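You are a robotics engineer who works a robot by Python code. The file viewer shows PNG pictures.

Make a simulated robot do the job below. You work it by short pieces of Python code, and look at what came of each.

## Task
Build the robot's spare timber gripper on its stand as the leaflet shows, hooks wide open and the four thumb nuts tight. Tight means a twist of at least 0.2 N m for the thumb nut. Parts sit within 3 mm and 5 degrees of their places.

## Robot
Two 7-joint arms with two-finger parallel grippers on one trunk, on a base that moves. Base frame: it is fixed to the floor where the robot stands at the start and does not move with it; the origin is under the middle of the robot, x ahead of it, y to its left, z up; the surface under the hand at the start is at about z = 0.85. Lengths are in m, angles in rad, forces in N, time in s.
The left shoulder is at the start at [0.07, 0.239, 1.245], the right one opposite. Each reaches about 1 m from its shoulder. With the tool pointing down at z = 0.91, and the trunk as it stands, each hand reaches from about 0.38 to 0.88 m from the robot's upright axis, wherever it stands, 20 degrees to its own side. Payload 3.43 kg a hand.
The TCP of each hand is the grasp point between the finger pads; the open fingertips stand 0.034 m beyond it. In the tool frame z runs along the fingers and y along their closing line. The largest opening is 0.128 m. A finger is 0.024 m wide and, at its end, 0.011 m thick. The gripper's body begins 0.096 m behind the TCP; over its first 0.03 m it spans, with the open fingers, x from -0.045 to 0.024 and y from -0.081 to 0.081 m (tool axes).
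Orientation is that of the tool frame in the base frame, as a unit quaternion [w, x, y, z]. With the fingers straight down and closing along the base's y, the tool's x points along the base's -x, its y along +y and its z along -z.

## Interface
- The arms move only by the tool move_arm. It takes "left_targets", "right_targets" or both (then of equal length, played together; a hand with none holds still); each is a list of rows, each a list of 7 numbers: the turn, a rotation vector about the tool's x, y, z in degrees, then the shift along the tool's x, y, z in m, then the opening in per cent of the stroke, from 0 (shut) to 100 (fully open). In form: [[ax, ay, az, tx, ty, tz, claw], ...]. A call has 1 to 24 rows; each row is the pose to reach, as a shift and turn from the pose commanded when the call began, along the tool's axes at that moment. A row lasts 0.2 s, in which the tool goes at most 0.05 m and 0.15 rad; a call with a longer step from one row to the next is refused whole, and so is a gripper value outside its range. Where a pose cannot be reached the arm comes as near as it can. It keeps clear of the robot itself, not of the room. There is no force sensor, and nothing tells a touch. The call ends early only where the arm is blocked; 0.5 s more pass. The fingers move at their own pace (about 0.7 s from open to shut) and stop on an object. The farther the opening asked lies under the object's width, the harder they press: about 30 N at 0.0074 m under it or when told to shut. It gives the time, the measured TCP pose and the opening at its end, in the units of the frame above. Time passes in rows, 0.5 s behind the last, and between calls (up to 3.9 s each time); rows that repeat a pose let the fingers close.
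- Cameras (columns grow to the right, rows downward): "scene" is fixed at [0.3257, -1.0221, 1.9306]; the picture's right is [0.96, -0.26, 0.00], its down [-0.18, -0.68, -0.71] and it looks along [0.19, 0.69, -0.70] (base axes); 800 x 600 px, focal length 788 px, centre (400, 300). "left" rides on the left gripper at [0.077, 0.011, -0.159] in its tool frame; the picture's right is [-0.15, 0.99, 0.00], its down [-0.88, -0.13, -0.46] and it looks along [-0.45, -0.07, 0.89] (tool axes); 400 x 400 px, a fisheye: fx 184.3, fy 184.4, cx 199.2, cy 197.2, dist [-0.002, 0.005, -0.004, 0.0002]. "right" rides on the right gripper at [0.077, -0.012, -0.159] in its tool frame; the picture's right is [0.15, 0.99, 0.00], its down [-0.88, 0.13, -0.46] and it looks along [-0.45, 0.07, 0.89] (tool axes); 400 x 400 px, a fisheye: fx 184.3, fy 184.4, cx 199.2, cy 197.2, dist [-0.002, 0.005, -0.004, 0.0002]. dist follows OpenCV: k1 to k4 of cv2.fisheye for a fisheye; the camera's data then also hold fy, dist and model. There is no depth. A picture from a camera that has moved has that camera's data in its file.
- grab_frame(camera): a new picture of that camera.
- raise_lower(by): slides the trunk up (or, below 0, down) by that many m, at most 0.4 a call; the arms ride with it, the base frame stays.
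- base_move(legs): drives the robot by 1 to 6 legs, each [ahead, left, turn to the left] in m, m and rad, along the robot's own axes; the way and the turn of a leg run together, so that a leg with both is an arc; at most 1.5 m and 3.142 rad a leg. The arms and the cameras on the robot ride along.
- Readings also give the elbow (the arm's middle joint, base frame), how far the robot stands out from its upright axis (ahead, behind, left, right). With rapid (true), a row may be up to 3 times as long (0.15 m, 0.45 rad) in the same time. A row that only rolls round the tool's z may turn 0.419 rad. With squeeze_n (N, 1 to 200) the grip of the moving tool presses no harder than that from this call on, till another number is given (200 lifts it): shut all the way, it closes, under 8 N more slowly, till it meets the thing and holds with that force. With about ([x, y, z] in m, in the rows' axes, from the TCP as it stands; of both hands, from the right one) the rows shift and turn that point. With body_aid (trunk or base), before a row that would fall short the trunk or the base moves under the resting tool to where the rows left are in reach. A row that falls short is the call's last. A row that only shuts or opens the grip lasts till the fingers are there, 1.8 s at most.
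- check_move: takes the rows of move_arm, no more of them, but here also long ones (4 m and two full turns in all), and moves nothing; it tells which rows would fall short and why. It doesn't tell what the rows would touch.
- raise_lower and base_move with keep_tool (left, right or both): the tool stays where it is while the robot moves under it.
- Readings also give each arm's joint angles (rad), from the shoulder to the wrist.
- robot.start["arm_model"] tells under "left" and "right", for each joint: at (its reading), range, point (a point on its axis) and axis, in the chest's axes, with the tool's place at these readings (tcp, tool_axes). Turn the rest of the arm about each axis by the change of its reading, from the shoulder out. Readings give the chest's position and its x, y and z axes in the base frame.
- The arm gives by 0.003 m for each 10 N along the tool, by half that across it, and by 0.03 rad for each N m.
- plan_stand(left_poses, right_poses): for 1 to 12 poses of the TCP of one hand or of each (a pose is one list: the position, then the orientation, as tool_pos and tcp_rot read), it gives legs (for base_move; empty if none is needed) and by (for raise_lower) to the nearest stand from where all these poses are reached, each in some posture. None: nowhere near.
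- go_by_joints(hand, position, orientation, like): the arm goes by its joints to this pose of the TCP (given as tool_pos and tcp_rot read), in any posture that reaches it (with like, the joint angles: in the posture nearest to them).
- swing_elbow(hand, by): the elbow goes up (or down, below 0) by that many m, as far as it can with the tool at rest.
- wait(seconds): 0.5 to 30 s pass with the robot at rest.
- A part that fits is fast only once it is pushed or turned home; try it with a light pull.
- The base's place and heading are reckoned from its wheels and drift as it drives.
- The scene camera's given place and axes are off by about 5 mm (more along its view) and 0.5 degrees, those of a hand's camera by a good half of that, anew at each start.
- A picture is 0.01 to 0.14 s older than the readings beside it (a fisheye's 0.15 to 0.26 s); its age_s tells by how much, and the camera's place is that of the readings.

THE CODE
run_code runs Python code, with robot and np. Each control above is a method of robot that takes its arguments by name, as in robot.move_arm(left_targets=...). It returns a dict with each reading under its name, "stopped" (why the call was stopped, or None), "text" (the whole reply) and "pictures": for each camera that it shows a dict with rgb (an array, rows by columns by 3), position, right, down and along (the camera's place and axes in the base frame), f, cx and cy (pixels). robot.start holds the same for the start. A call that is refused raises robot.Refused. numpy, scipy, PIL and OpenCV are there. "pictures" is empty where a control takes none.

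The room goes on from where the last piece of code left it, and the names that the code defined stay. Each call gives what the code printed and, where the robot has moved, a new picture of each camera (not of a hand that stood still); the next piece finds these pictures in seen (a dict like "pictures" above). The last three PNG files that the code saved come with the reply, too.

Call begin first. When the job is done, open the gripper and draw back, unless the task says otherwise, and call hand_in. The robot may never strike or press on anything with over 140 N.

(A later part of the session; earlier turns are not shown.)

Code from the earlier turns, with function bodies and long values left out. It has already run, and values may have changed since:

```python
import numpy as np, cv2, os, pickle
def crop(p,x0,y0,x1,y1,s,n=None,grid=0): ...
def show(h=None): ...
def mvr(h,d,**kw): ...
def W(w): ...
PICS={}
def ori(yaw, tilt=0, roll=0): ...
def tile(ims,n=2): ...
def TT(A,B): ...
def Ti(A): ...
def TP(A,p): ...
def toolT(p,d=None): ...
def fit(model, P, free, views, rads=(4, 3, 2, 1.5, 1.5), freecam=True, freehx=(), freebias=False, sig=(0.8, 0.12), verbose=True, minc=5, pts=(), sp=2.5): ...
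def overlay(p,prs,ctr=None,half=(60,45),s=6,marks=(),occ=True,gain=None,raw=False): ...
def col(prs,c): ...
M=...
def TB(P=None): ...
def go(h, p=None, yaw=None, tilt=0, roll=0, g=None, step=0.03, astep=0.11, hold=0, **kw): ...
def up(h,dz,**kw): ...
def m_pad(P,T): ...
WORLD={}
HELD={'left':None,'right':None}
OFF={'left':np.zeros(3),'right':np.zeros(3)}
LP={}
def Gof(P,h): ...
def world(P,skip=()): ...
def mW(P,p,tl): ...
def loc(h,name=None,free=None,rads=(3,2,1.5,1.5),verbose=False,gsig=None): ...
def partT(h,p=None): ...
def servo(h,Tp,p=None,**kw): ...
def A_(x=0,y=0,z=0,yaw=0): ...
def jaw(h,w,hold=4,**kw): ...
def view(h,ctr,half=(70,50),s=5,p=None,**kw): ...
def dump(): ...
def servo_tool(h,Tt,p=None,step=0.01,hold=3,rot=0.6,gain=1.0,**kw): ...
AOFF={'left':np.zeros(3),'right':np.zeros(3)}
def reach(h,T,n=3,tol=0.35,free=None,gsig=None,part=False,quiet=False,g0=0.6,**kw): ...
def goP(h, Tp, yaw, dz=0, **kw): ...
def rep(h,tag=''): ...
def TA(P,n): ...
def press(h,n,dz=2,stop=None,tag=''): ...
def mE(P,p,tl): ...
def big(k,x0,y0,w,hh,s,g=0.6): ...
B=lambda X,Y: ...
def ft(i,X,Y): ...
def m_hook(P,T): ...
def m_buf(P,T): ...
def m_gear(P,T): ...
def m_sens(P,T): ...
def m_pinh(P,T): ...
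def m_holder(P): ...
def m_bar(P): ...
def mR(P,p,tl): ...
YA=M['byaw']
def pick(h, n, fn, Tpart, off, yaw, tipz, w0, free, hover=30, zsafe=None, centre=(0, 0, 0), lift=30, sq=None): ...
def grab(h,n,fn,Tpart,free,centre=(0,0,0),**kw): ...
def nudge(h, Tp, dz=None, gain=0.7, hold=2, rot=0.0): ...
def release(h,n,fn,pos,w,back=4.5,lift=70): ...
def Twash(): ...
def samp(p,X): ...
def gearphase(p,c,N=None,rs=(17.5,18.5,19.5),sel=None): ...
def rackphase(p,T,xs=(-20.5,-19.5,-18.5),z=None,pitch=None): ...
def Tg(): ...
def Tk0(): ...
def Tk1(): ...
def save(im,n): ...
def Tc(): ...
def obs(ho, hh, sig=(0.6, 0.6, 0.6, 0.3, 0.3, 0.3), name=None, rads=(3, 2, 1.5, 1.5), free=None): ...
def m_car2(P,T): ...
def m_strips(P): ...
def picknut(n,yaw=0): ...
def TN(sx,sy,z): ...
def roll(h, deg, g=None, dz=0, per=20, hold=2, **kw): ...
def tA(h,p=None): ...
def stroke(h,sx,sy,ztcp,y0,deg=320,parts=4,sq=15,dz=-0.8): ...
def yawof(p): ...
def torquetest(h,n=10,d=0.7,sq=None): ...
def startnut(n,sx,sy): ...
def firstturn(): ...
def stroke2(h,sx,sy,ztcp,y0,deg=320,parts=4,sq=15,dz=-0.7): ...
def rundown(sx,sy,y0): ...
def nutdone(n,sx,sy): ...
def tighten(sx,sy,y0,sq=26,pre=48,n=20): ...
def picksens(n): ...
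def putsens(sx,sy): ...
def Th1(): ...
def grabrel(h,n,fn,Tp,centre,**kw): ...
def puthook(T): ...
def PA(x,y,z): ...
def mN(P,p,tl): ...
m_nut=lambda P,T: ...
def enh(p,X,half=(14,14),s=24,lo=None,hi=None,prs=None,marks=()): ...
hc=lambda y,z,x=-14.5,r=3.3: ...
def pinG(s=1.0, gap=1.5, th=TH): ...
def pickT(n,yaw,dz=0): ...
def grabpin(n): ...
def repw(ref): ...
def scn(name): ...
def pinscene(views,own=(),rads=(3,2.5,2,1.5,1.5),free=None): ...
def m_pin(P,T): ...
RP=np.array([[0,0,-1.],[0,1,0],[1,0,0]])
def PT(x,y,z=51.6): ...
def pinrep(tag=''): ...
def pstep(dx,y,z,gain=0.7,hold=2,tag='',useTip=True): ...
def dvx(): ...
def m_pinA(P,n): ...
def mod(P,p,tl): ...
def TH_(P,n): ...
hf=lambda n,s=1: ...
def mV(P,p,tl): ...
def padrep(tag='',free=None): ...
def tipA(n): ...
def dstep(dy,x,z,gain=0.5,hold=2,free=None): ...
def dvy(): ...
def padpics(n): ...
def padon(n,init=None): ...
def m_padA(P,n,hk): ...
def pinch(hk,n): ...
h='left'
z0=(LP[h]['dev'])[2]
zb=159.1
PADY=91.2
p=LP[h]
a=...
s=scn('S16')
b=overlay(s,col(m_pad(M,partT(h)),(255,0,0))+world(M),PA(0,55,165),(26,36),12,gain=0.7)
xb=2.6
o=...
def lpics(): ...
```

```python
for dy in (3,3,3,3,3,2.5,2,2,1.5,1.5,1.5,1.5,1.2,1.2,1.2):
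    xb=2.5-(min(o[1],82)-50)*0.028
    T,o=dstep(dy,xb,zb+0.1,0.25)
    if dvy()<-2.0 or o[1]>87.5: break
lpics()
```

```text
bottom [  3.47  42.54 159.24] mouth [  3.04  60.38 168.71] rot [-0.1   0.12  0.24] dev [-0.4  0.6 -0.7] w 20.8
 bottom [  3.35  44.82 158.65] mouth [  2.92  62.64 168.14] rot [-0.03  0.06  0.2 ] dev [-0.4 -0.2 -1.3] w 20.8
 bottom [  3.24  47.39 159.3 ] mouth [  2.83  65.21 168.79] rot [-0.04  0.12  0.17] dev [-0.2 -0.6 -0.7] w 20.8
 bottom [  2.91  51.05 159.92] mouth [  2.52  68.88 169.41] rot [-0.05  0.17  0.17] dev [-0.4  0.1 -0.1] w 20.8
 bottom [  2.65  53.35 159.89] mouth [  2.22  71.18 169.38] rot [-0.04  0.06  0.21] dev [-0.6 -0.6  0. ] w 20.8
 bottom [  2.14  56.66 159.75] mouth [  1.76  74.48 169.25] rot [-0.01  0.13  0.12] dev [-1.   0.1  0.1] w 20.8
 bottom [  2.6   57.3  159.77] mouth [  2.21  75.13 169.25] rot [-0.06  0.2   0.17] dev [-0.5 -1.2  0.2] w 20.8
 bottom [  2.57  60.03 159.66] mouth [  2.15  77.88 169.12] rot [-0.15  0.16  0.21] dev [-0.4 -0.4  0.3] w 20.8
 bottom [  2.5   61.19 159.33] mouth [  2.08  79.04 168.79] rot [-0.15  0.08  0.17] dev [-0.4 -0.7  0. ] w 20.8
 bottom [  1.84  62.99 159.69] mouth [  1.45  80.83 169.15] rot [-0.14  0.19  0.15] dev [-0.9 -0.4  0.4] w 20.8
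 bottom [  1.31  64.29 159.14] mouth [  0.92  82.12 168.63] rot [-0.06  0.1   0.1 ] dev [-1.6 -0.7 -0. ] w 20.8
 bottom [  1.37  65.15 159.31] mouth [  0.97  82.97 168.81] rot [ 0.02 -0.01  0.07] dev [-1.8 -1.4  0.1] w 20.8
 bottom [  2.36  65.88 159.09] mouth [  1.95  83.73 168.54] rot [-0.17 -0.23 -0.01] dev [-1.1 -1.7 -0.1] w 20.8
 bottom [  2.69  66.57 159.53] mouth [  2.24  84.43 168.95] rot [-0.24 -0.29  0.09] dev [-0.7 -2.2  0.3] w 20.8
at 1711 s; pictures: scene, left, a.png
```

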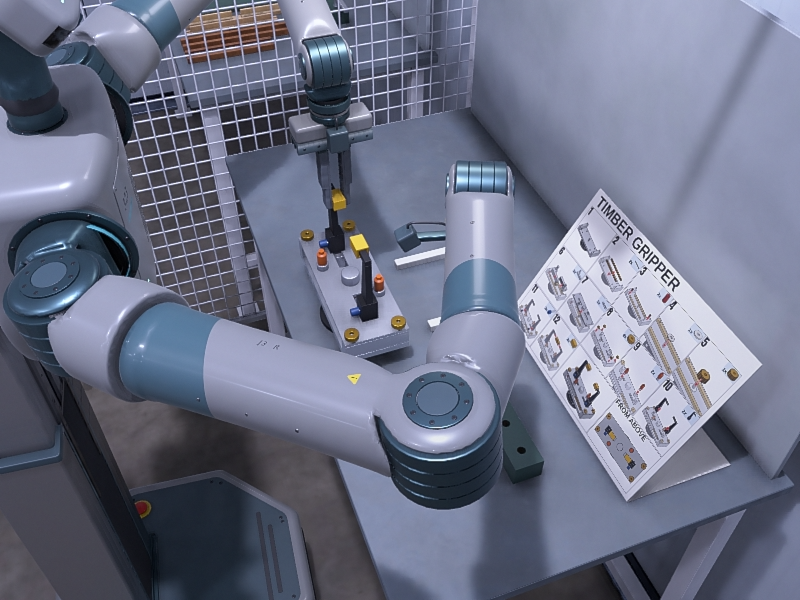

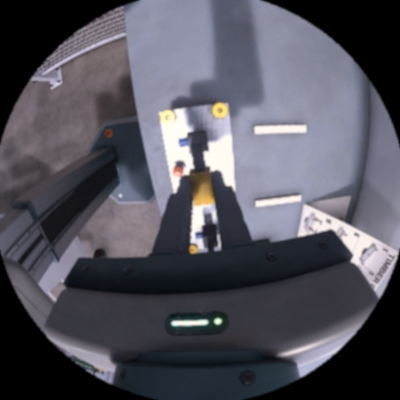

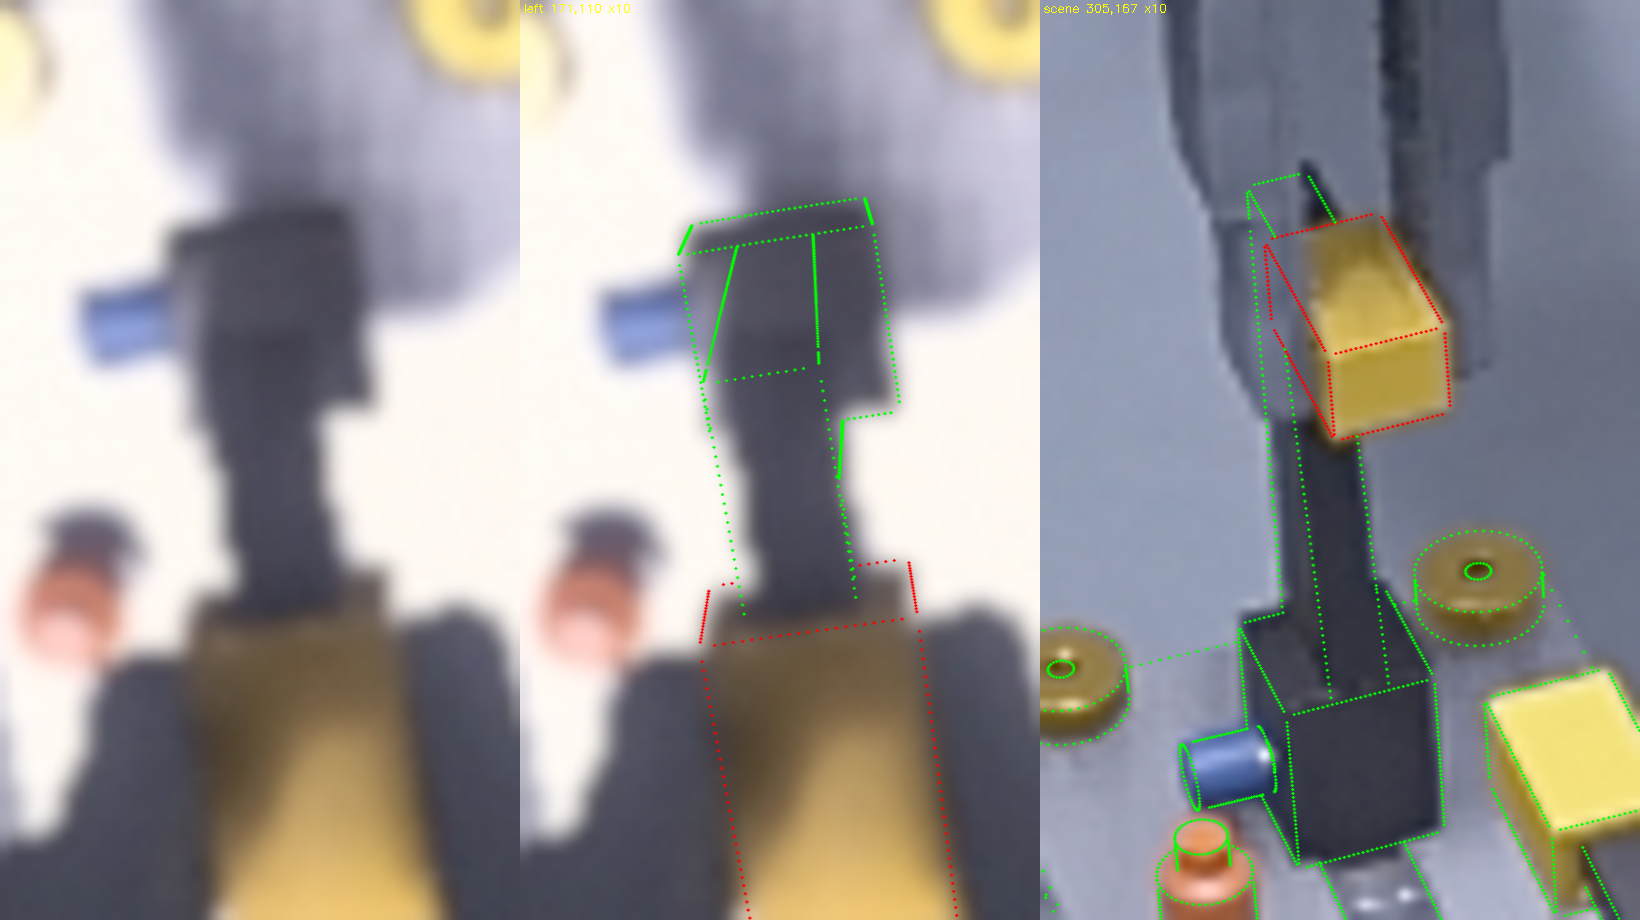

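```python
T,o=dstep(1.2,1.7,zb+0.2,0.3)
for dy in (-2.5,-1.5,-1.2,-1.0,-1.0):
    T,o=dstep(dy,1.6,zb,0.4)
    if o[1]<82.9: break
print(jaw(h,40)); HELD[h]=None
M.update(h1y=95.2,h1rx=0.,h1ry=0.,d0m=13.3,d0h=122.5,d0w=0.)
WORLD['d0']=lambda P:m_padA(P,'d0','h1')
up(h,50,step=0.012,hold=2)
p=loc(h,'W4',free={**hf('h1',0.7),'d0m':1.,'d0w':0.5})
s=scn('S17'); s['occ']=[]
a=view(h,PA(0,60,150),(40,56),8,raw=True,gain=0.8)
b=overlay(s,world(M),PA(0,70,125),(36,56),8,gain=0.7)
save(np.hstack([a,b]),'a.png')
```

```text
bottom [  2.85  68.02 159.44] mouth [  2.41  85.88 168.87] rot [-0.22 -0.3   0.07] dev [-0.4 -2.   0.3] w 20.8
 bottom [  2.78  68.63 159.36] mouth [  2.34  86.46 168.84] rot [-0.05 -0.32  0.05] dev [-0.1  1.   0.3] w 20.8
 bottom [  1.88  68.15 159.18] mouth [  1.42  85.94 168.73] rot [ 0.17 -0.3   0.11] dev [-0.7  1.9  0.2] w 20.8
 bottom [  2.57  66.42 158.67] mouth [  2.12  84.21 168.21] rot [ 0.17 -0.32  0.07] dev [-0.   1.4 -0.2] w 20.8
 bottom [  1.86  65.05 158.57] mouth [  1.39  82.84 168.12] rot [ 0.18 -0.33  0.14] dev [-0.5  1.  -0.5] w 20.8
39.800000000000004
h1x=1.04(0.37) h1y=95.37(0.48) h1a=-88.58(0.53) h1rx=0.01(0.36) h1ry=0.10(0.24) d0m=13.16(0.70) d0w=-0.21(0.35) | [(1202, 0.31)]
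at 1717 s; pictures: scene, left, a.png
```

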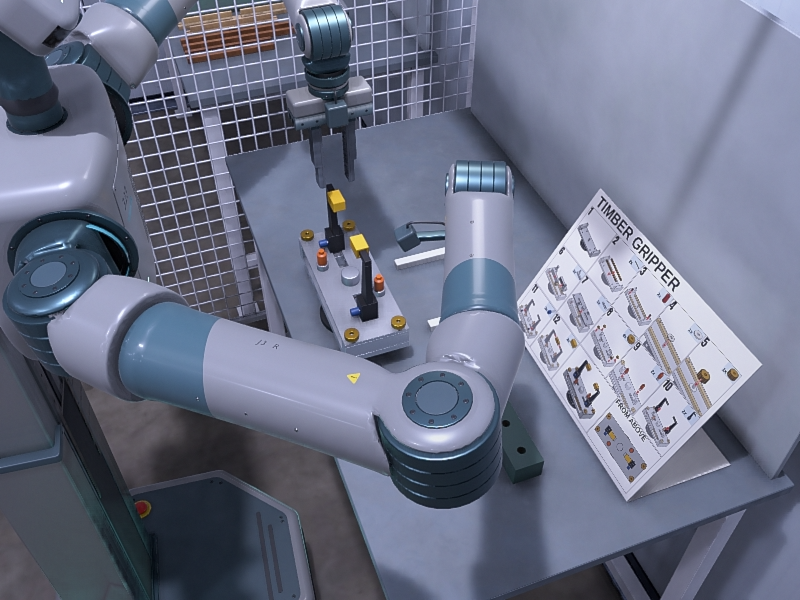

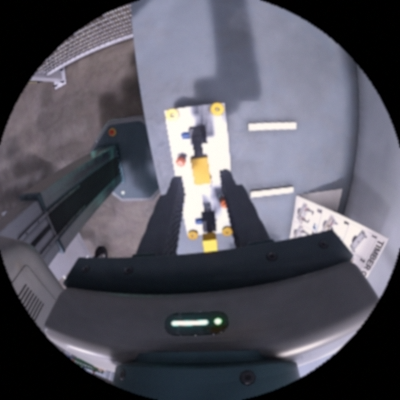

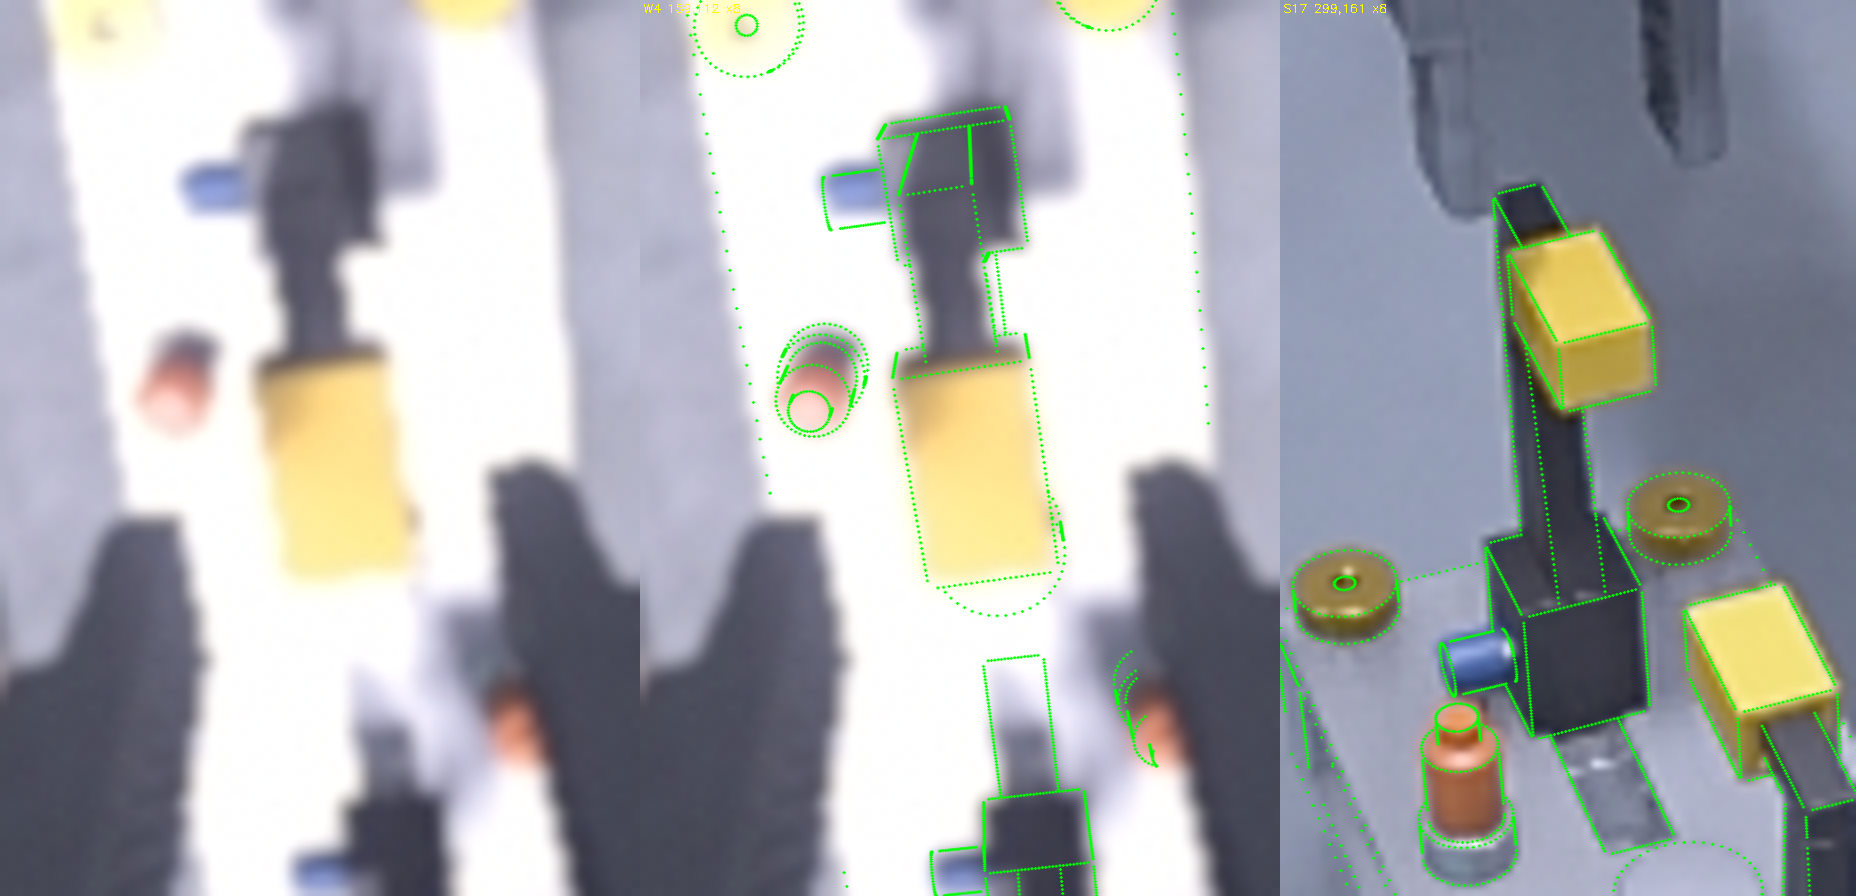

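```python
M['q0y']=95.3; M['q1y']=-95.2
c=pinch('h1','d0'); show(h)
p=LP[h]; print(TB()[1].T@(toolT(p)[0]-c))
save(view(h,c-[0,0,28],(60,45),7,raw=True,gain=0.8),'a.png')
```

```text
err [-0.23  1.68 -0.47] [-0.08 -0.11 -0.11] dev [-1.1  2.   0.1] [-0.02  0.08 -0.17]
 err [0.54 0.27 0.28] [-0.   -0.18 -0.1 ] dev [-0.6  2.   0.5] [ 0.03 -0.04 -0.21]
 err [ 0.51 -0.44 -0.47] [-0.09 -0.12 -0.12] dev [-0.1  1.5 -0. ] [-0.06 -0.05 -0.27]
left [0.4971 0.0974 1.0968] rpy [-0.13 -0.22  5.36] w 0.0797 q [2.037, 0.796, -2.128, 2.361, 1.649, -1.196, 1.557] elb [0.4245, 0.407, 1.4536] stop None t 1726.2
[ 0.4704 -0.4843 -0.4747]
at 1726 s; pictures: scene, left, a.png
```

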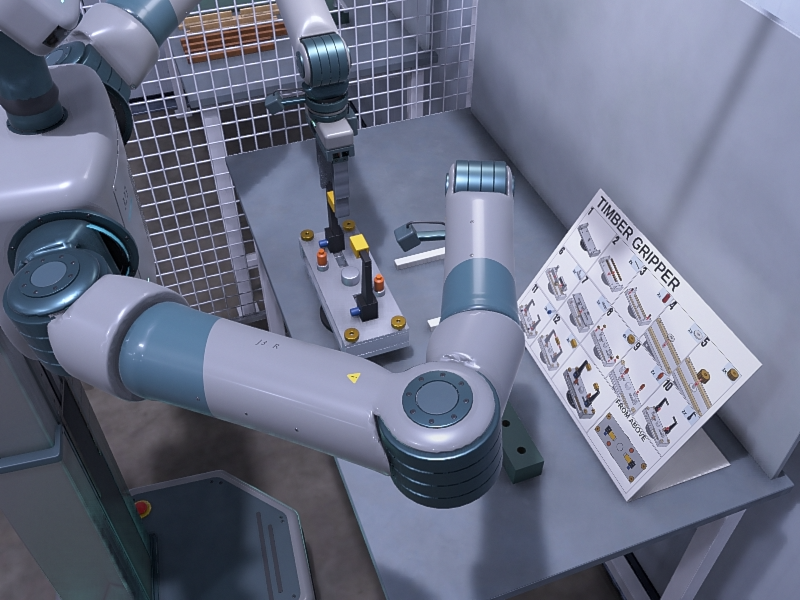

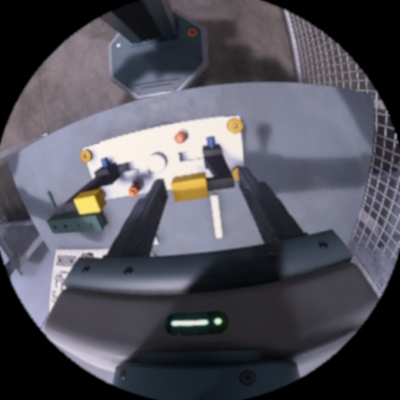

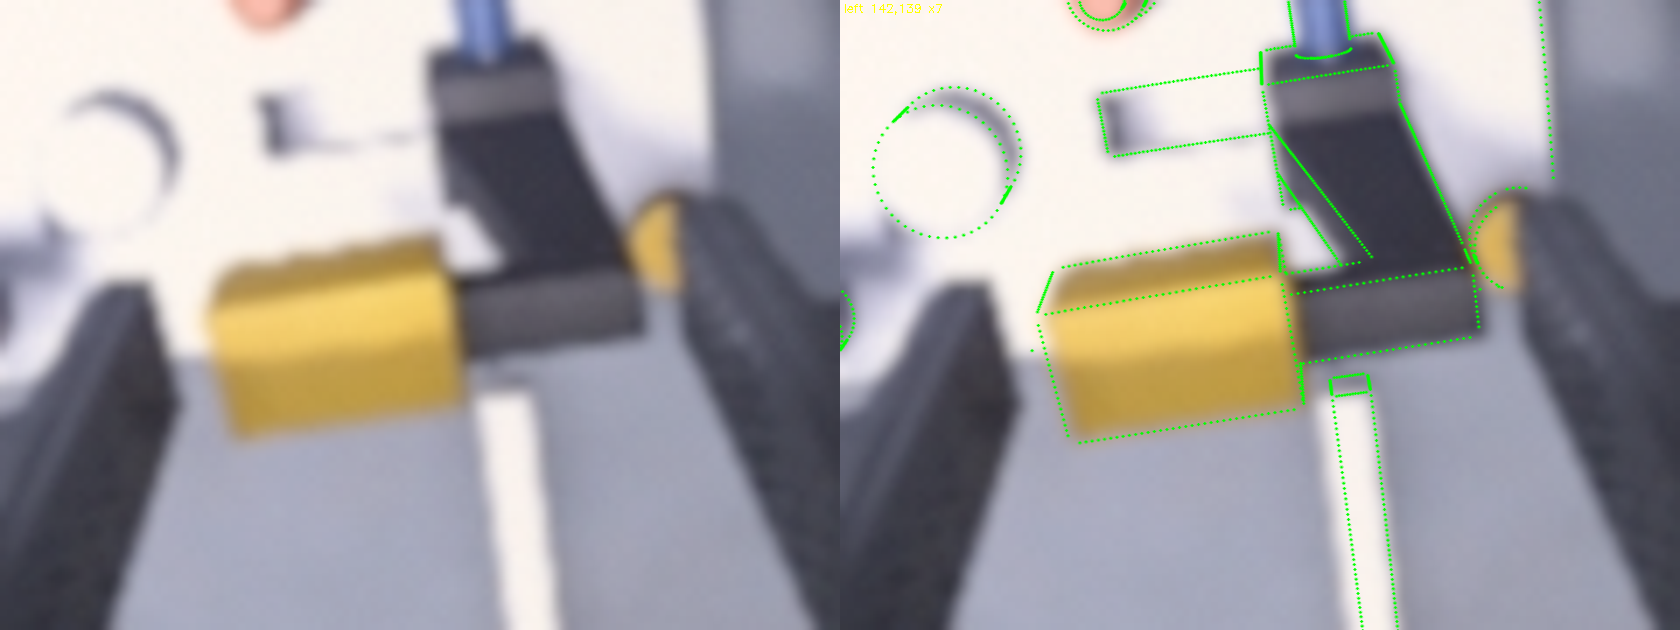

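```python
mvr(h,TB()[1]@np.array([-0.3,1.4,0])/1000,hold=2); p=loc(h); print(TB()[1].T@(toolT(p)[0]-c))
jaw(h,68,hold=3)
for f in (3,6,12,20,200,4):
    print(f,round(jaw(h,0,hold=6,squeeze_n=f),2))
print(jaw(h,80,hold=4,squeeze_n=200))
up(h,55,step=0.015,hold=2)
p=loc(h,'W5',free={**hf('h1',0.7),'d0m':1.,'d0w':0.5,'h0y':0.7})
save(view(h,PA(0,20,130),(100,60),4,raw=True,gain=0.8),'a.png'); dump()
```

```text
[ 0.3846  0.9678 -0.2347]
3 63.2
6 63.2
12 62.9
20 63.1
200 63.2
4 63.5
79.39999999999999
h1x=1.22(0.44) h1y=95.97(0.39) h1a=-88.98(0.49) h1rx=-0.15(0.28) h1ry=0.00(0.23) d0m=13.04(0.45) d0w=-0.40(0.33) h0y=-96.05(0.32) | [(1824, 0.26)]
at 1743 s; pictures: scene, left, a.png
```

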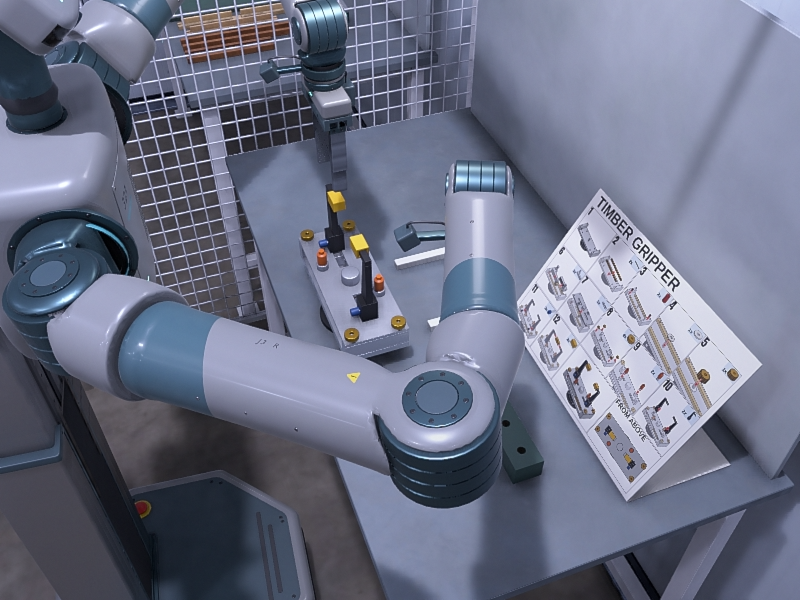

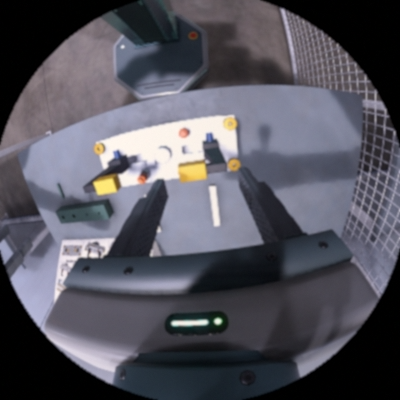

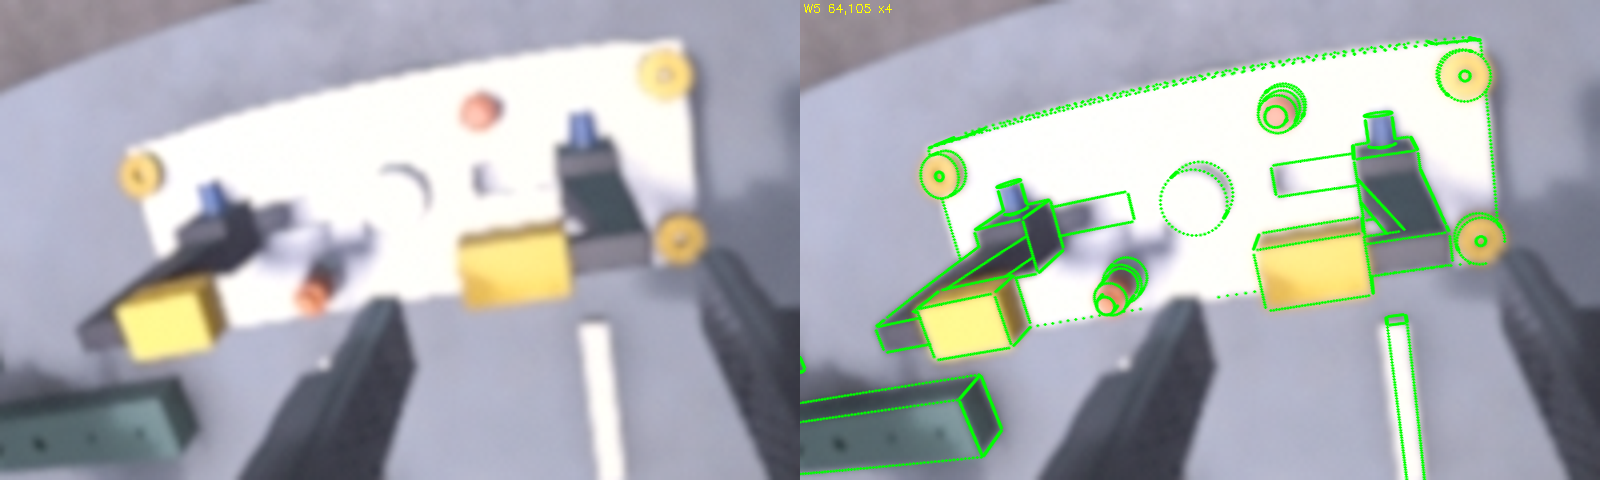

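```python
go(h,(560,230,1170),5.5); go(h,(620,330,1150),0,g=100); show(h)
h='right'
go(h,(470,-230,1150),5.5,g=W(0.002))
go(h,PA(-88,-60,220),5.5,tilt=12)
go(h,PA(-85,0,195),5.5,tilt=34,step=0.02,hold=3); show(h)
p=loc(h,'X0')
go(h,PA(-75,0,125),5.5,tilt=45,step=0.02,hold=3); show(h)
p1=loc(h,'X1')
save(crop(np.ascontiguousarray(p['rgb'][::-1,::-1]),85,150,315,330,8),'a.png')
save(crop(np.ascontiguousarray(p1['rgb'][::-1,::-1]),70,150,330,300,7),'b.png')
```

```text
left [0.6169 0.3313 1.1513] rpy [-0.11 -0.11 -0.37] w 0.1279 q [2.133, 1.126, -2.15, 1.81, 1.78, -1.452, 0.6] elb [0.3162, 0.4967, 1.4201] stop None t 1746.2
right [0.4165 0.0117 1.0957] rpy [ -0.11 -34.11   5.4 ] w 0.0004 q [1.791, -0.288, -1.782, 2.281, -1.955, 1.703, -0.646] elb [0.5244, -0.2058, 1.405] stop None t 1751.6
right [0.4249 0.0109 1.0251] rpy [ -0.15 -44.85   5.74] w 0.0004 q [1.686, -0.412, -2.053, 2.257, -2.22, 1.794, -0.483] elb [0.509, -0.159, 1.3548] stop None t 1753.0
at 1753 s; pictures: scene, right, left, a.png, b.png
```

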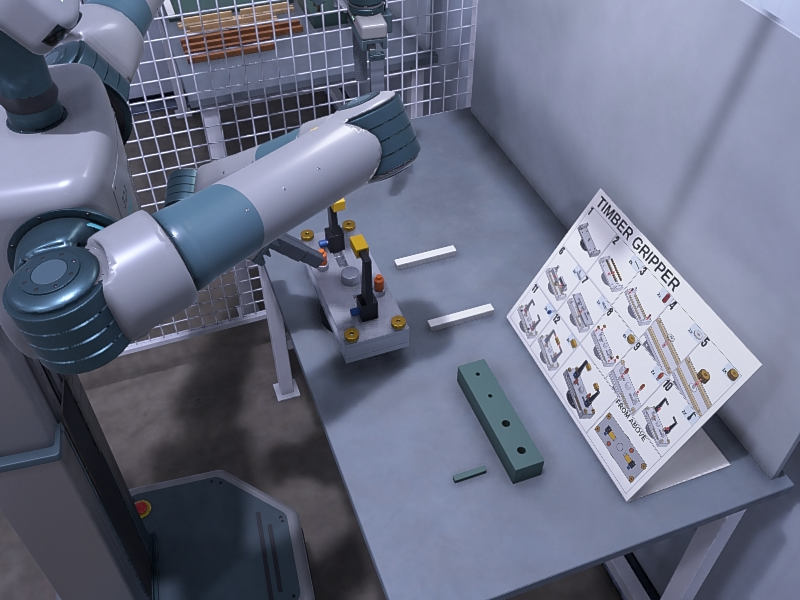

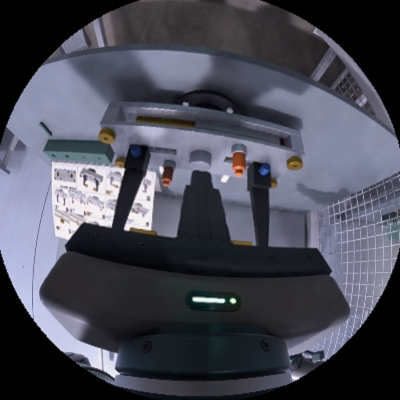

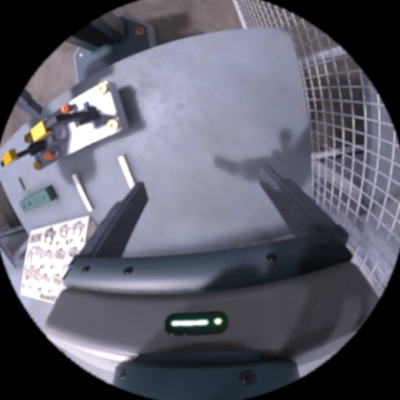

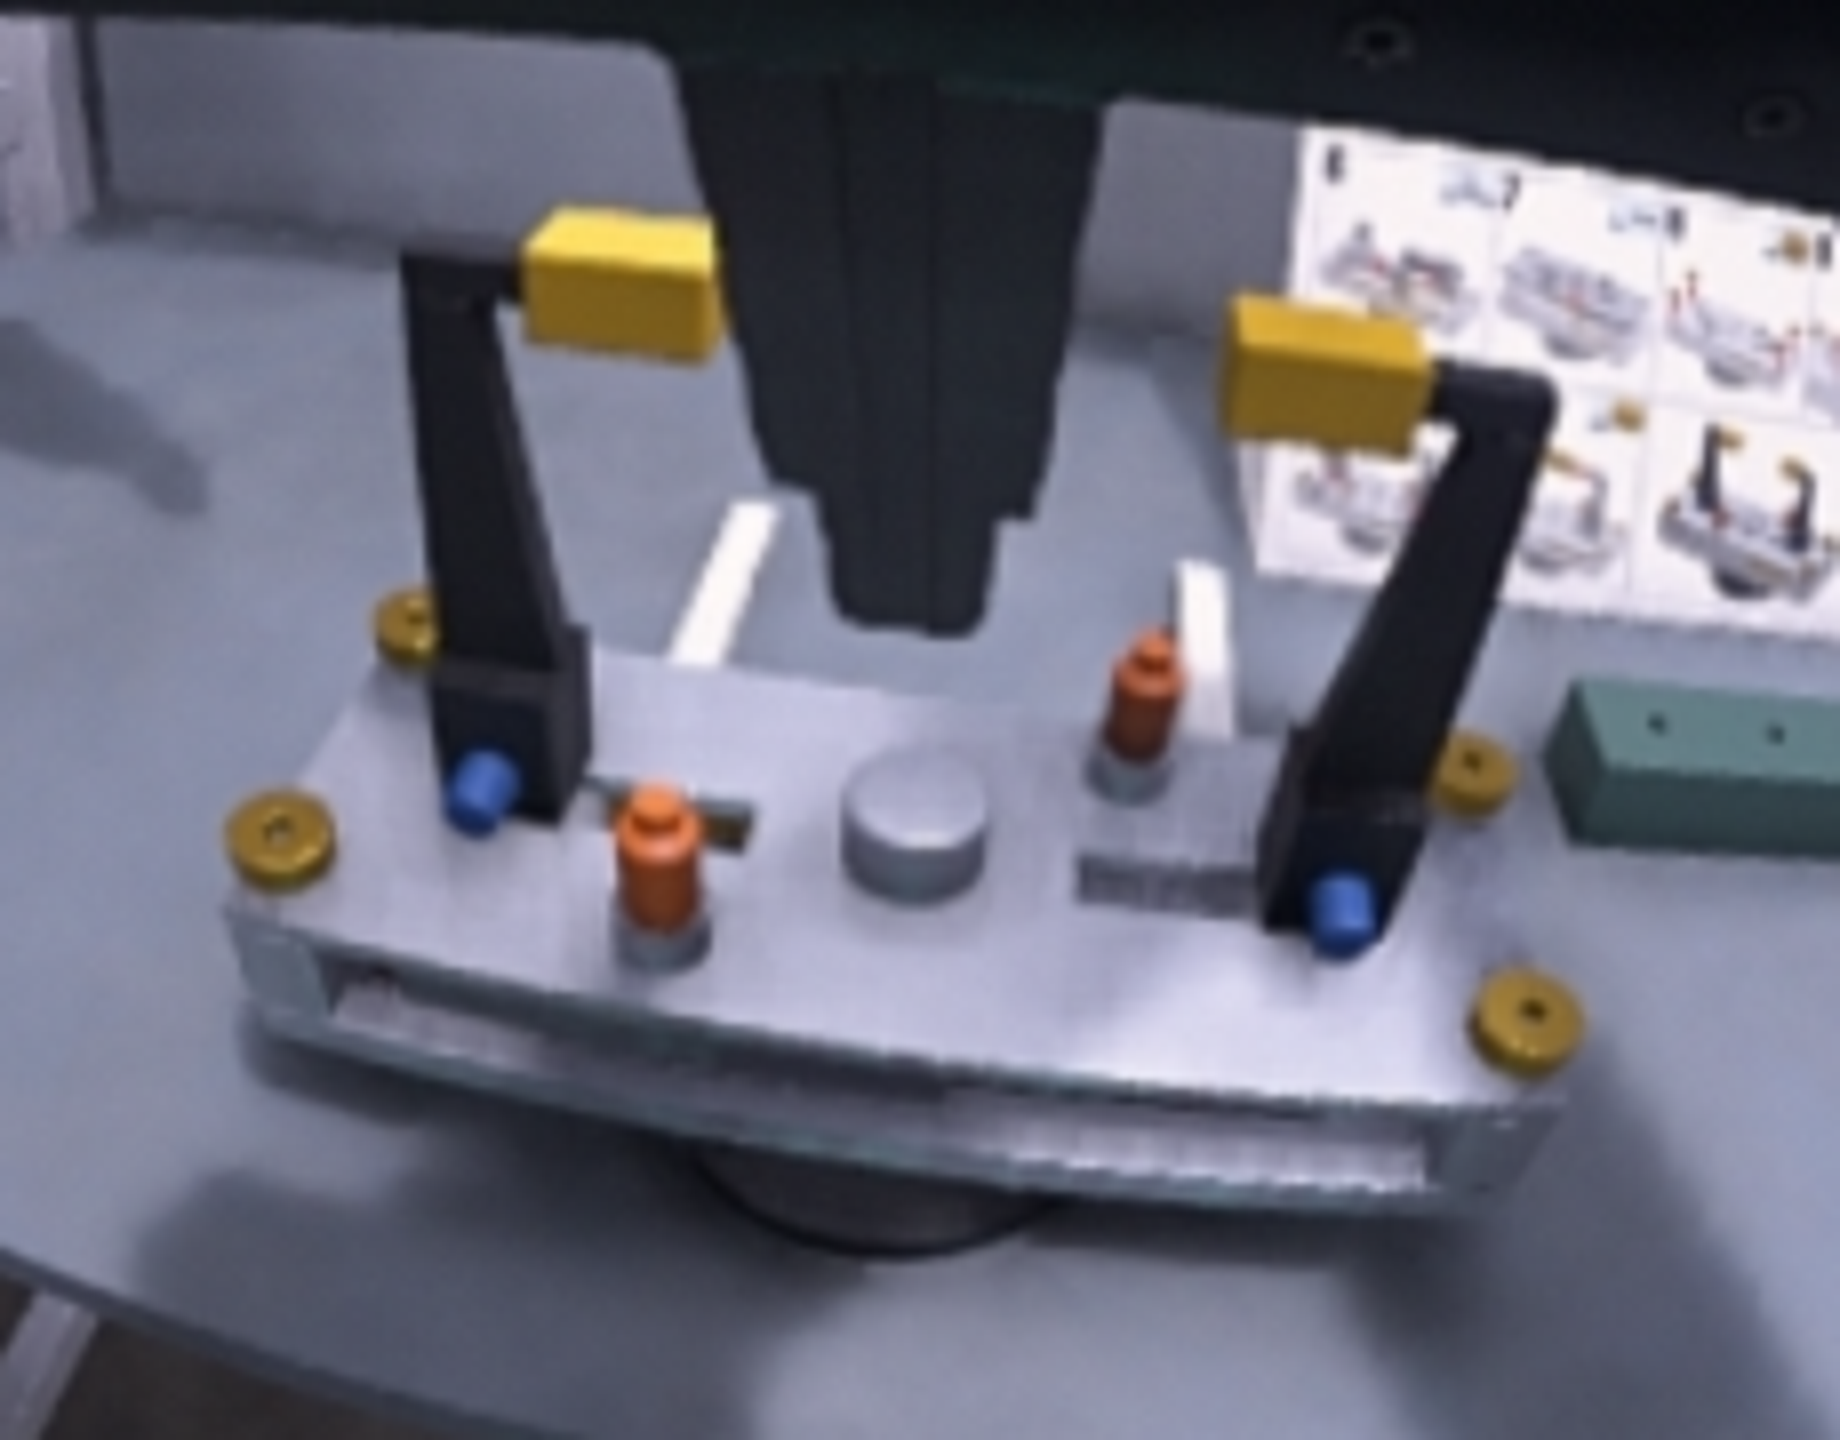

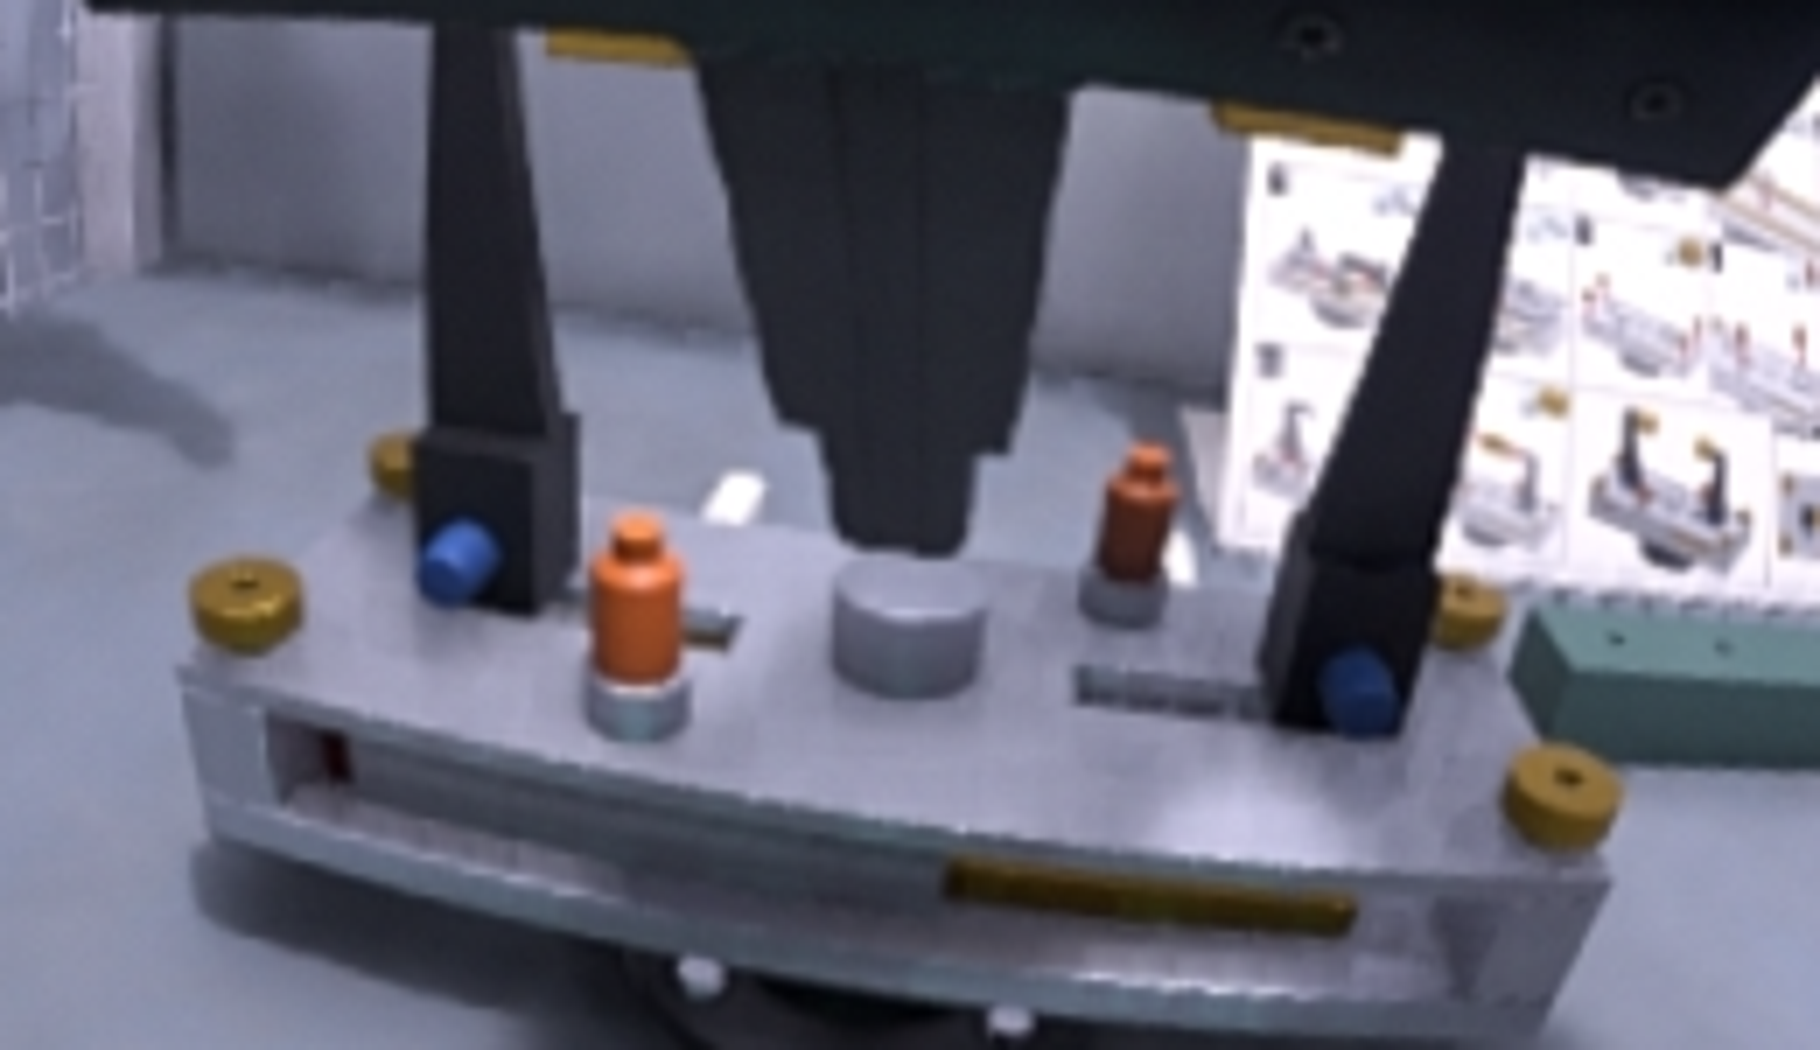

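```python
go(h,PA(-85,0,190),5.5,tilt=25,step=0.02)
go(h,PA(-60,0,235),5.5,tilt=5)
go(h,PA(45,0,235),5.5,tilt=0,hold=3); show(h)
p2=loc(h,'X2')
s=scn('S18'); s['occ']=[]
def m_pinA(P,n):
    o=m_pin(P,TT(TB(P),(np.array([P[n+'x'],P[n+'y'],P[n+'z']]),RP))); o[0]['w']=1.; return o
P=dict(M,qh=14.)
fr={**hf('h0',0.8),**hf('h1',0.8),'h0z':.7,'h1z':.7,'d0m':1,'d1m':1,'d0h':.7,'d1h':.7,'q0x':1.5,'q1x':1.5,'q0y':1,'q1y':1,'cvx':.7,'cvy':.7,'cvz':.7,'e0z':1,'e1z':1,'n0z':1,'n1z':1,'n2z':1,'n3z':1}
fit(mW,P,fr,[PICS['X0'],PICS['X1'],p2],rads=(2,1.5,1.5))
save(tile([overlay(p2,None,PA(0,0,80),(100,50),9,gain=0.9)],1)[::-1,::-1].copy(),'a.png')
save(np.hstack([overlay(p2,world(P),PA(-14,y,52),(22,22),10,gain=0.8,raw=True) for y in(95,-95)]),'b.png')
```

```text
right [0.5452 0.0265 1.1378] rpy [-0.01 -0.11  5.7 ] w 0.0004 q [1.684, -0.028, -1.559, 1.686, -1.463, 1.566, -1.527] elb [0.553, -0.3136, 1.3722] stop None t 1756.9
h0x=1.50(0.35) h0y=-95.88(0.19) h0a=90.19(0.34) h0rx=0.03(0.14) h0ry=-0.19(0.19) h1x=1.10(0.35) h1y=95.83(0.20) h1a=-89.29(0.33) h1rx=-0.10(0.14) h1ry=-0.00(0.19) h0z=36.12(0.27) h1z=36.33(0.26) d0m=13.08(0.30) d1m=13.08(0.28) d0h=122.63(0.36) d1h=122.35(0.29) q0x=-15.02(0.29) q1x=-14.55(0.27) q0y=95.83(0.26) q1y=-95.27(0.30) cvx=0.17(0.18) cvy=-0.01(0.15) cvz=33.80(0.18) e0z=45.65(0.27) e1z=45.66(0.24) n0z=33.56(0.32) n1z=34.20(0.21) n2z=34.00(0.22) n3z=34.11(0.23) | [(2294, 0.19), (1992, 0.22), (1964, 0.22)]
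at 1757 s; pictures: scene, right, a.png, b.png
```

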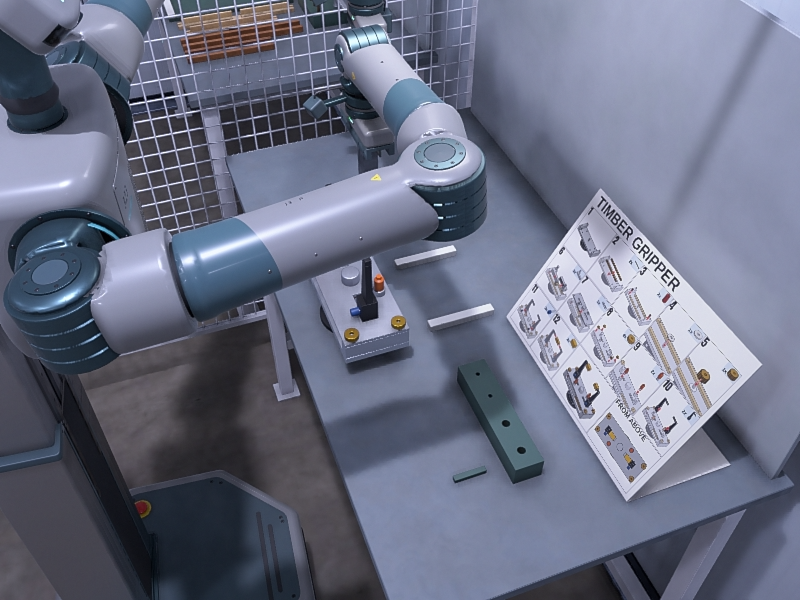

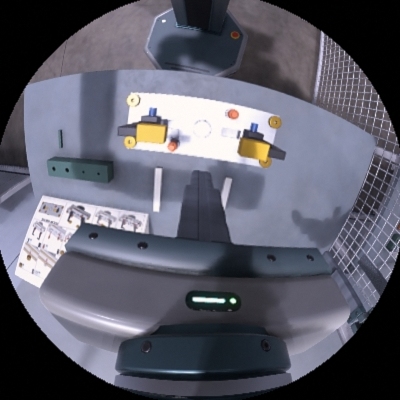

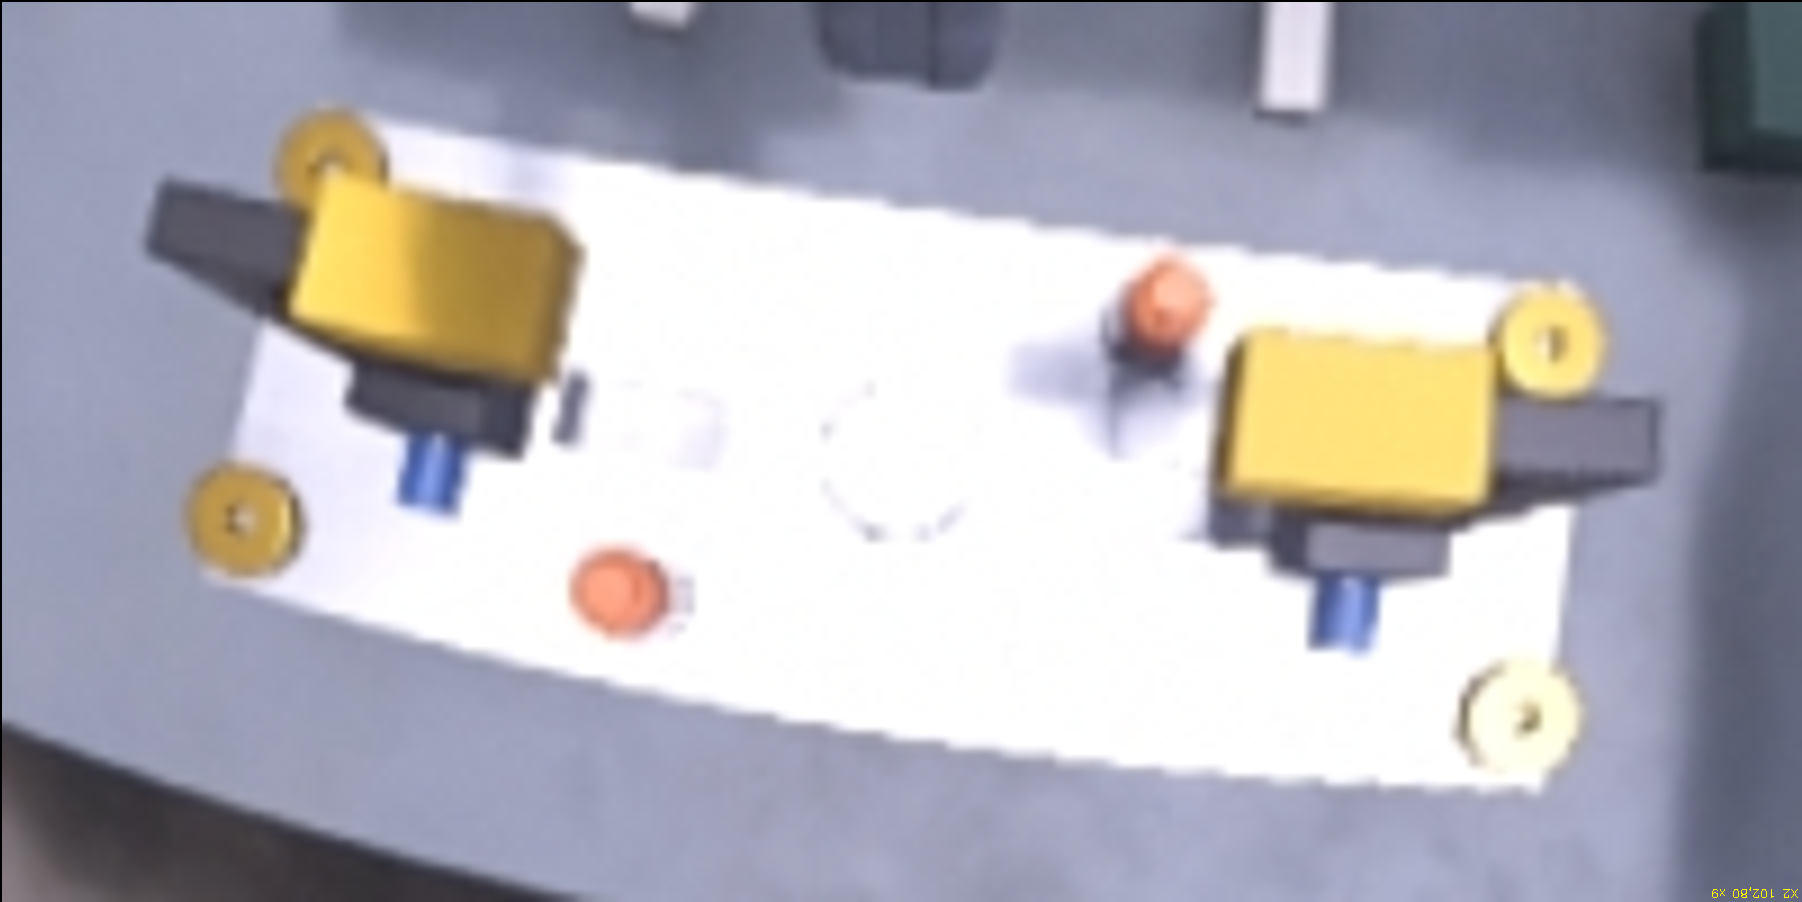

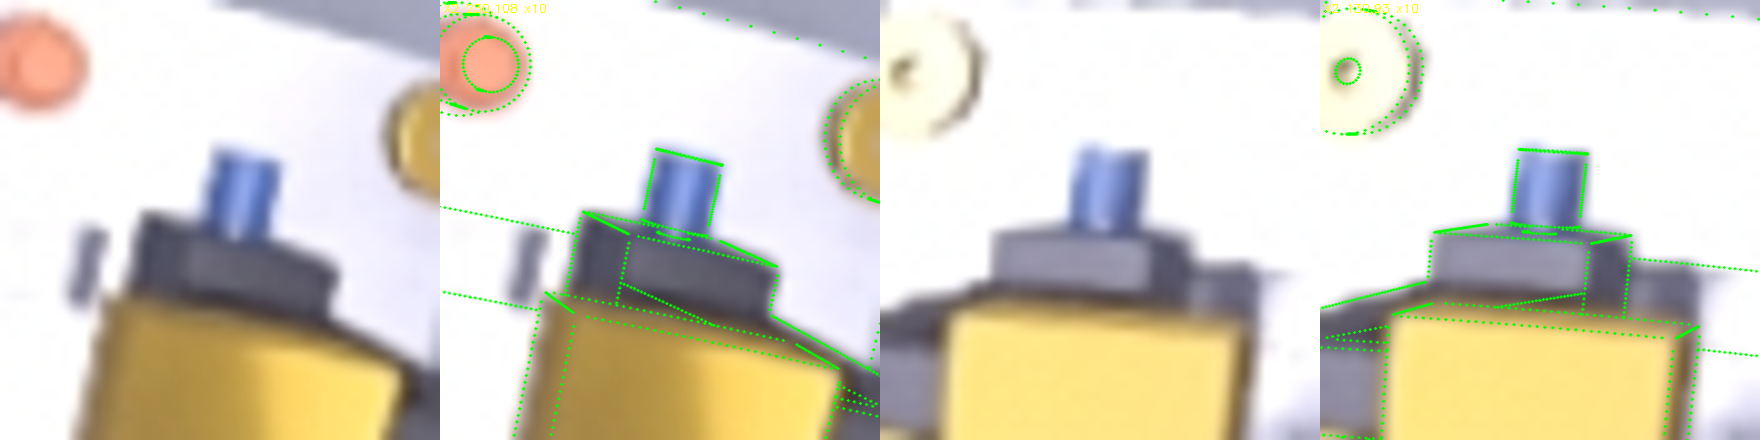

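```python
M.update({k:P[k] for k in fr if k[0] in 'hdq'}); M['qh']=14.5; M['q0x']+=0.4; M['q1x']+=0.4
def straddle(y):
    c=PA(-0.1,y,116)
    go(h,PA(0,y,235),-84.5,g=W(0.034),hold=2)
    p=loc(h); OFF[h]=p['dev'].copy(); AOFF[h]=p['adev']*0.6
    reach(h,(c+[0,0,45],ori(YA-90)),1,step=0.02)
    reach(h,(c,ori(YA-90)),4,tol=0.35,step=0.015)
    print(np.round(TP(Ti(TB()),toolT(LP[h])[0]),2))
go(h,PA(20,-40,240),-84.5)
straddle(-102)
save(view(h,PA(0,-95,120),(50,60),7,raw=True,gain=0.8),'a.png')
```

```text
err [ 0.4  -1.    1.51] [-0.11  0.06  0.17] dev [-2.2  1.  -1.6] [-0.17  0.06  0.3 ]
 err [ 1.22 -0.01  0.46] [0.02 0.1  0.16] dev [-1.1  1.4 -1.8] [-0.08  0.12  0.36]
 err [-0.25 -0.19 -0.57] [-0.07  0.14 -0.34] dev [-1.5  1.2 -2.4] [-0.16  0.2  -0.08]
 err [-0.21  0.17 -0.17] [-0.03  0.17 -0.32] dev [-1.7  1.4 -2.5] [-0.15  0.29 -0.19]
[  -0.29 -101.81  115.83]
at 1767 s; pictures: scene, right, a.png
```

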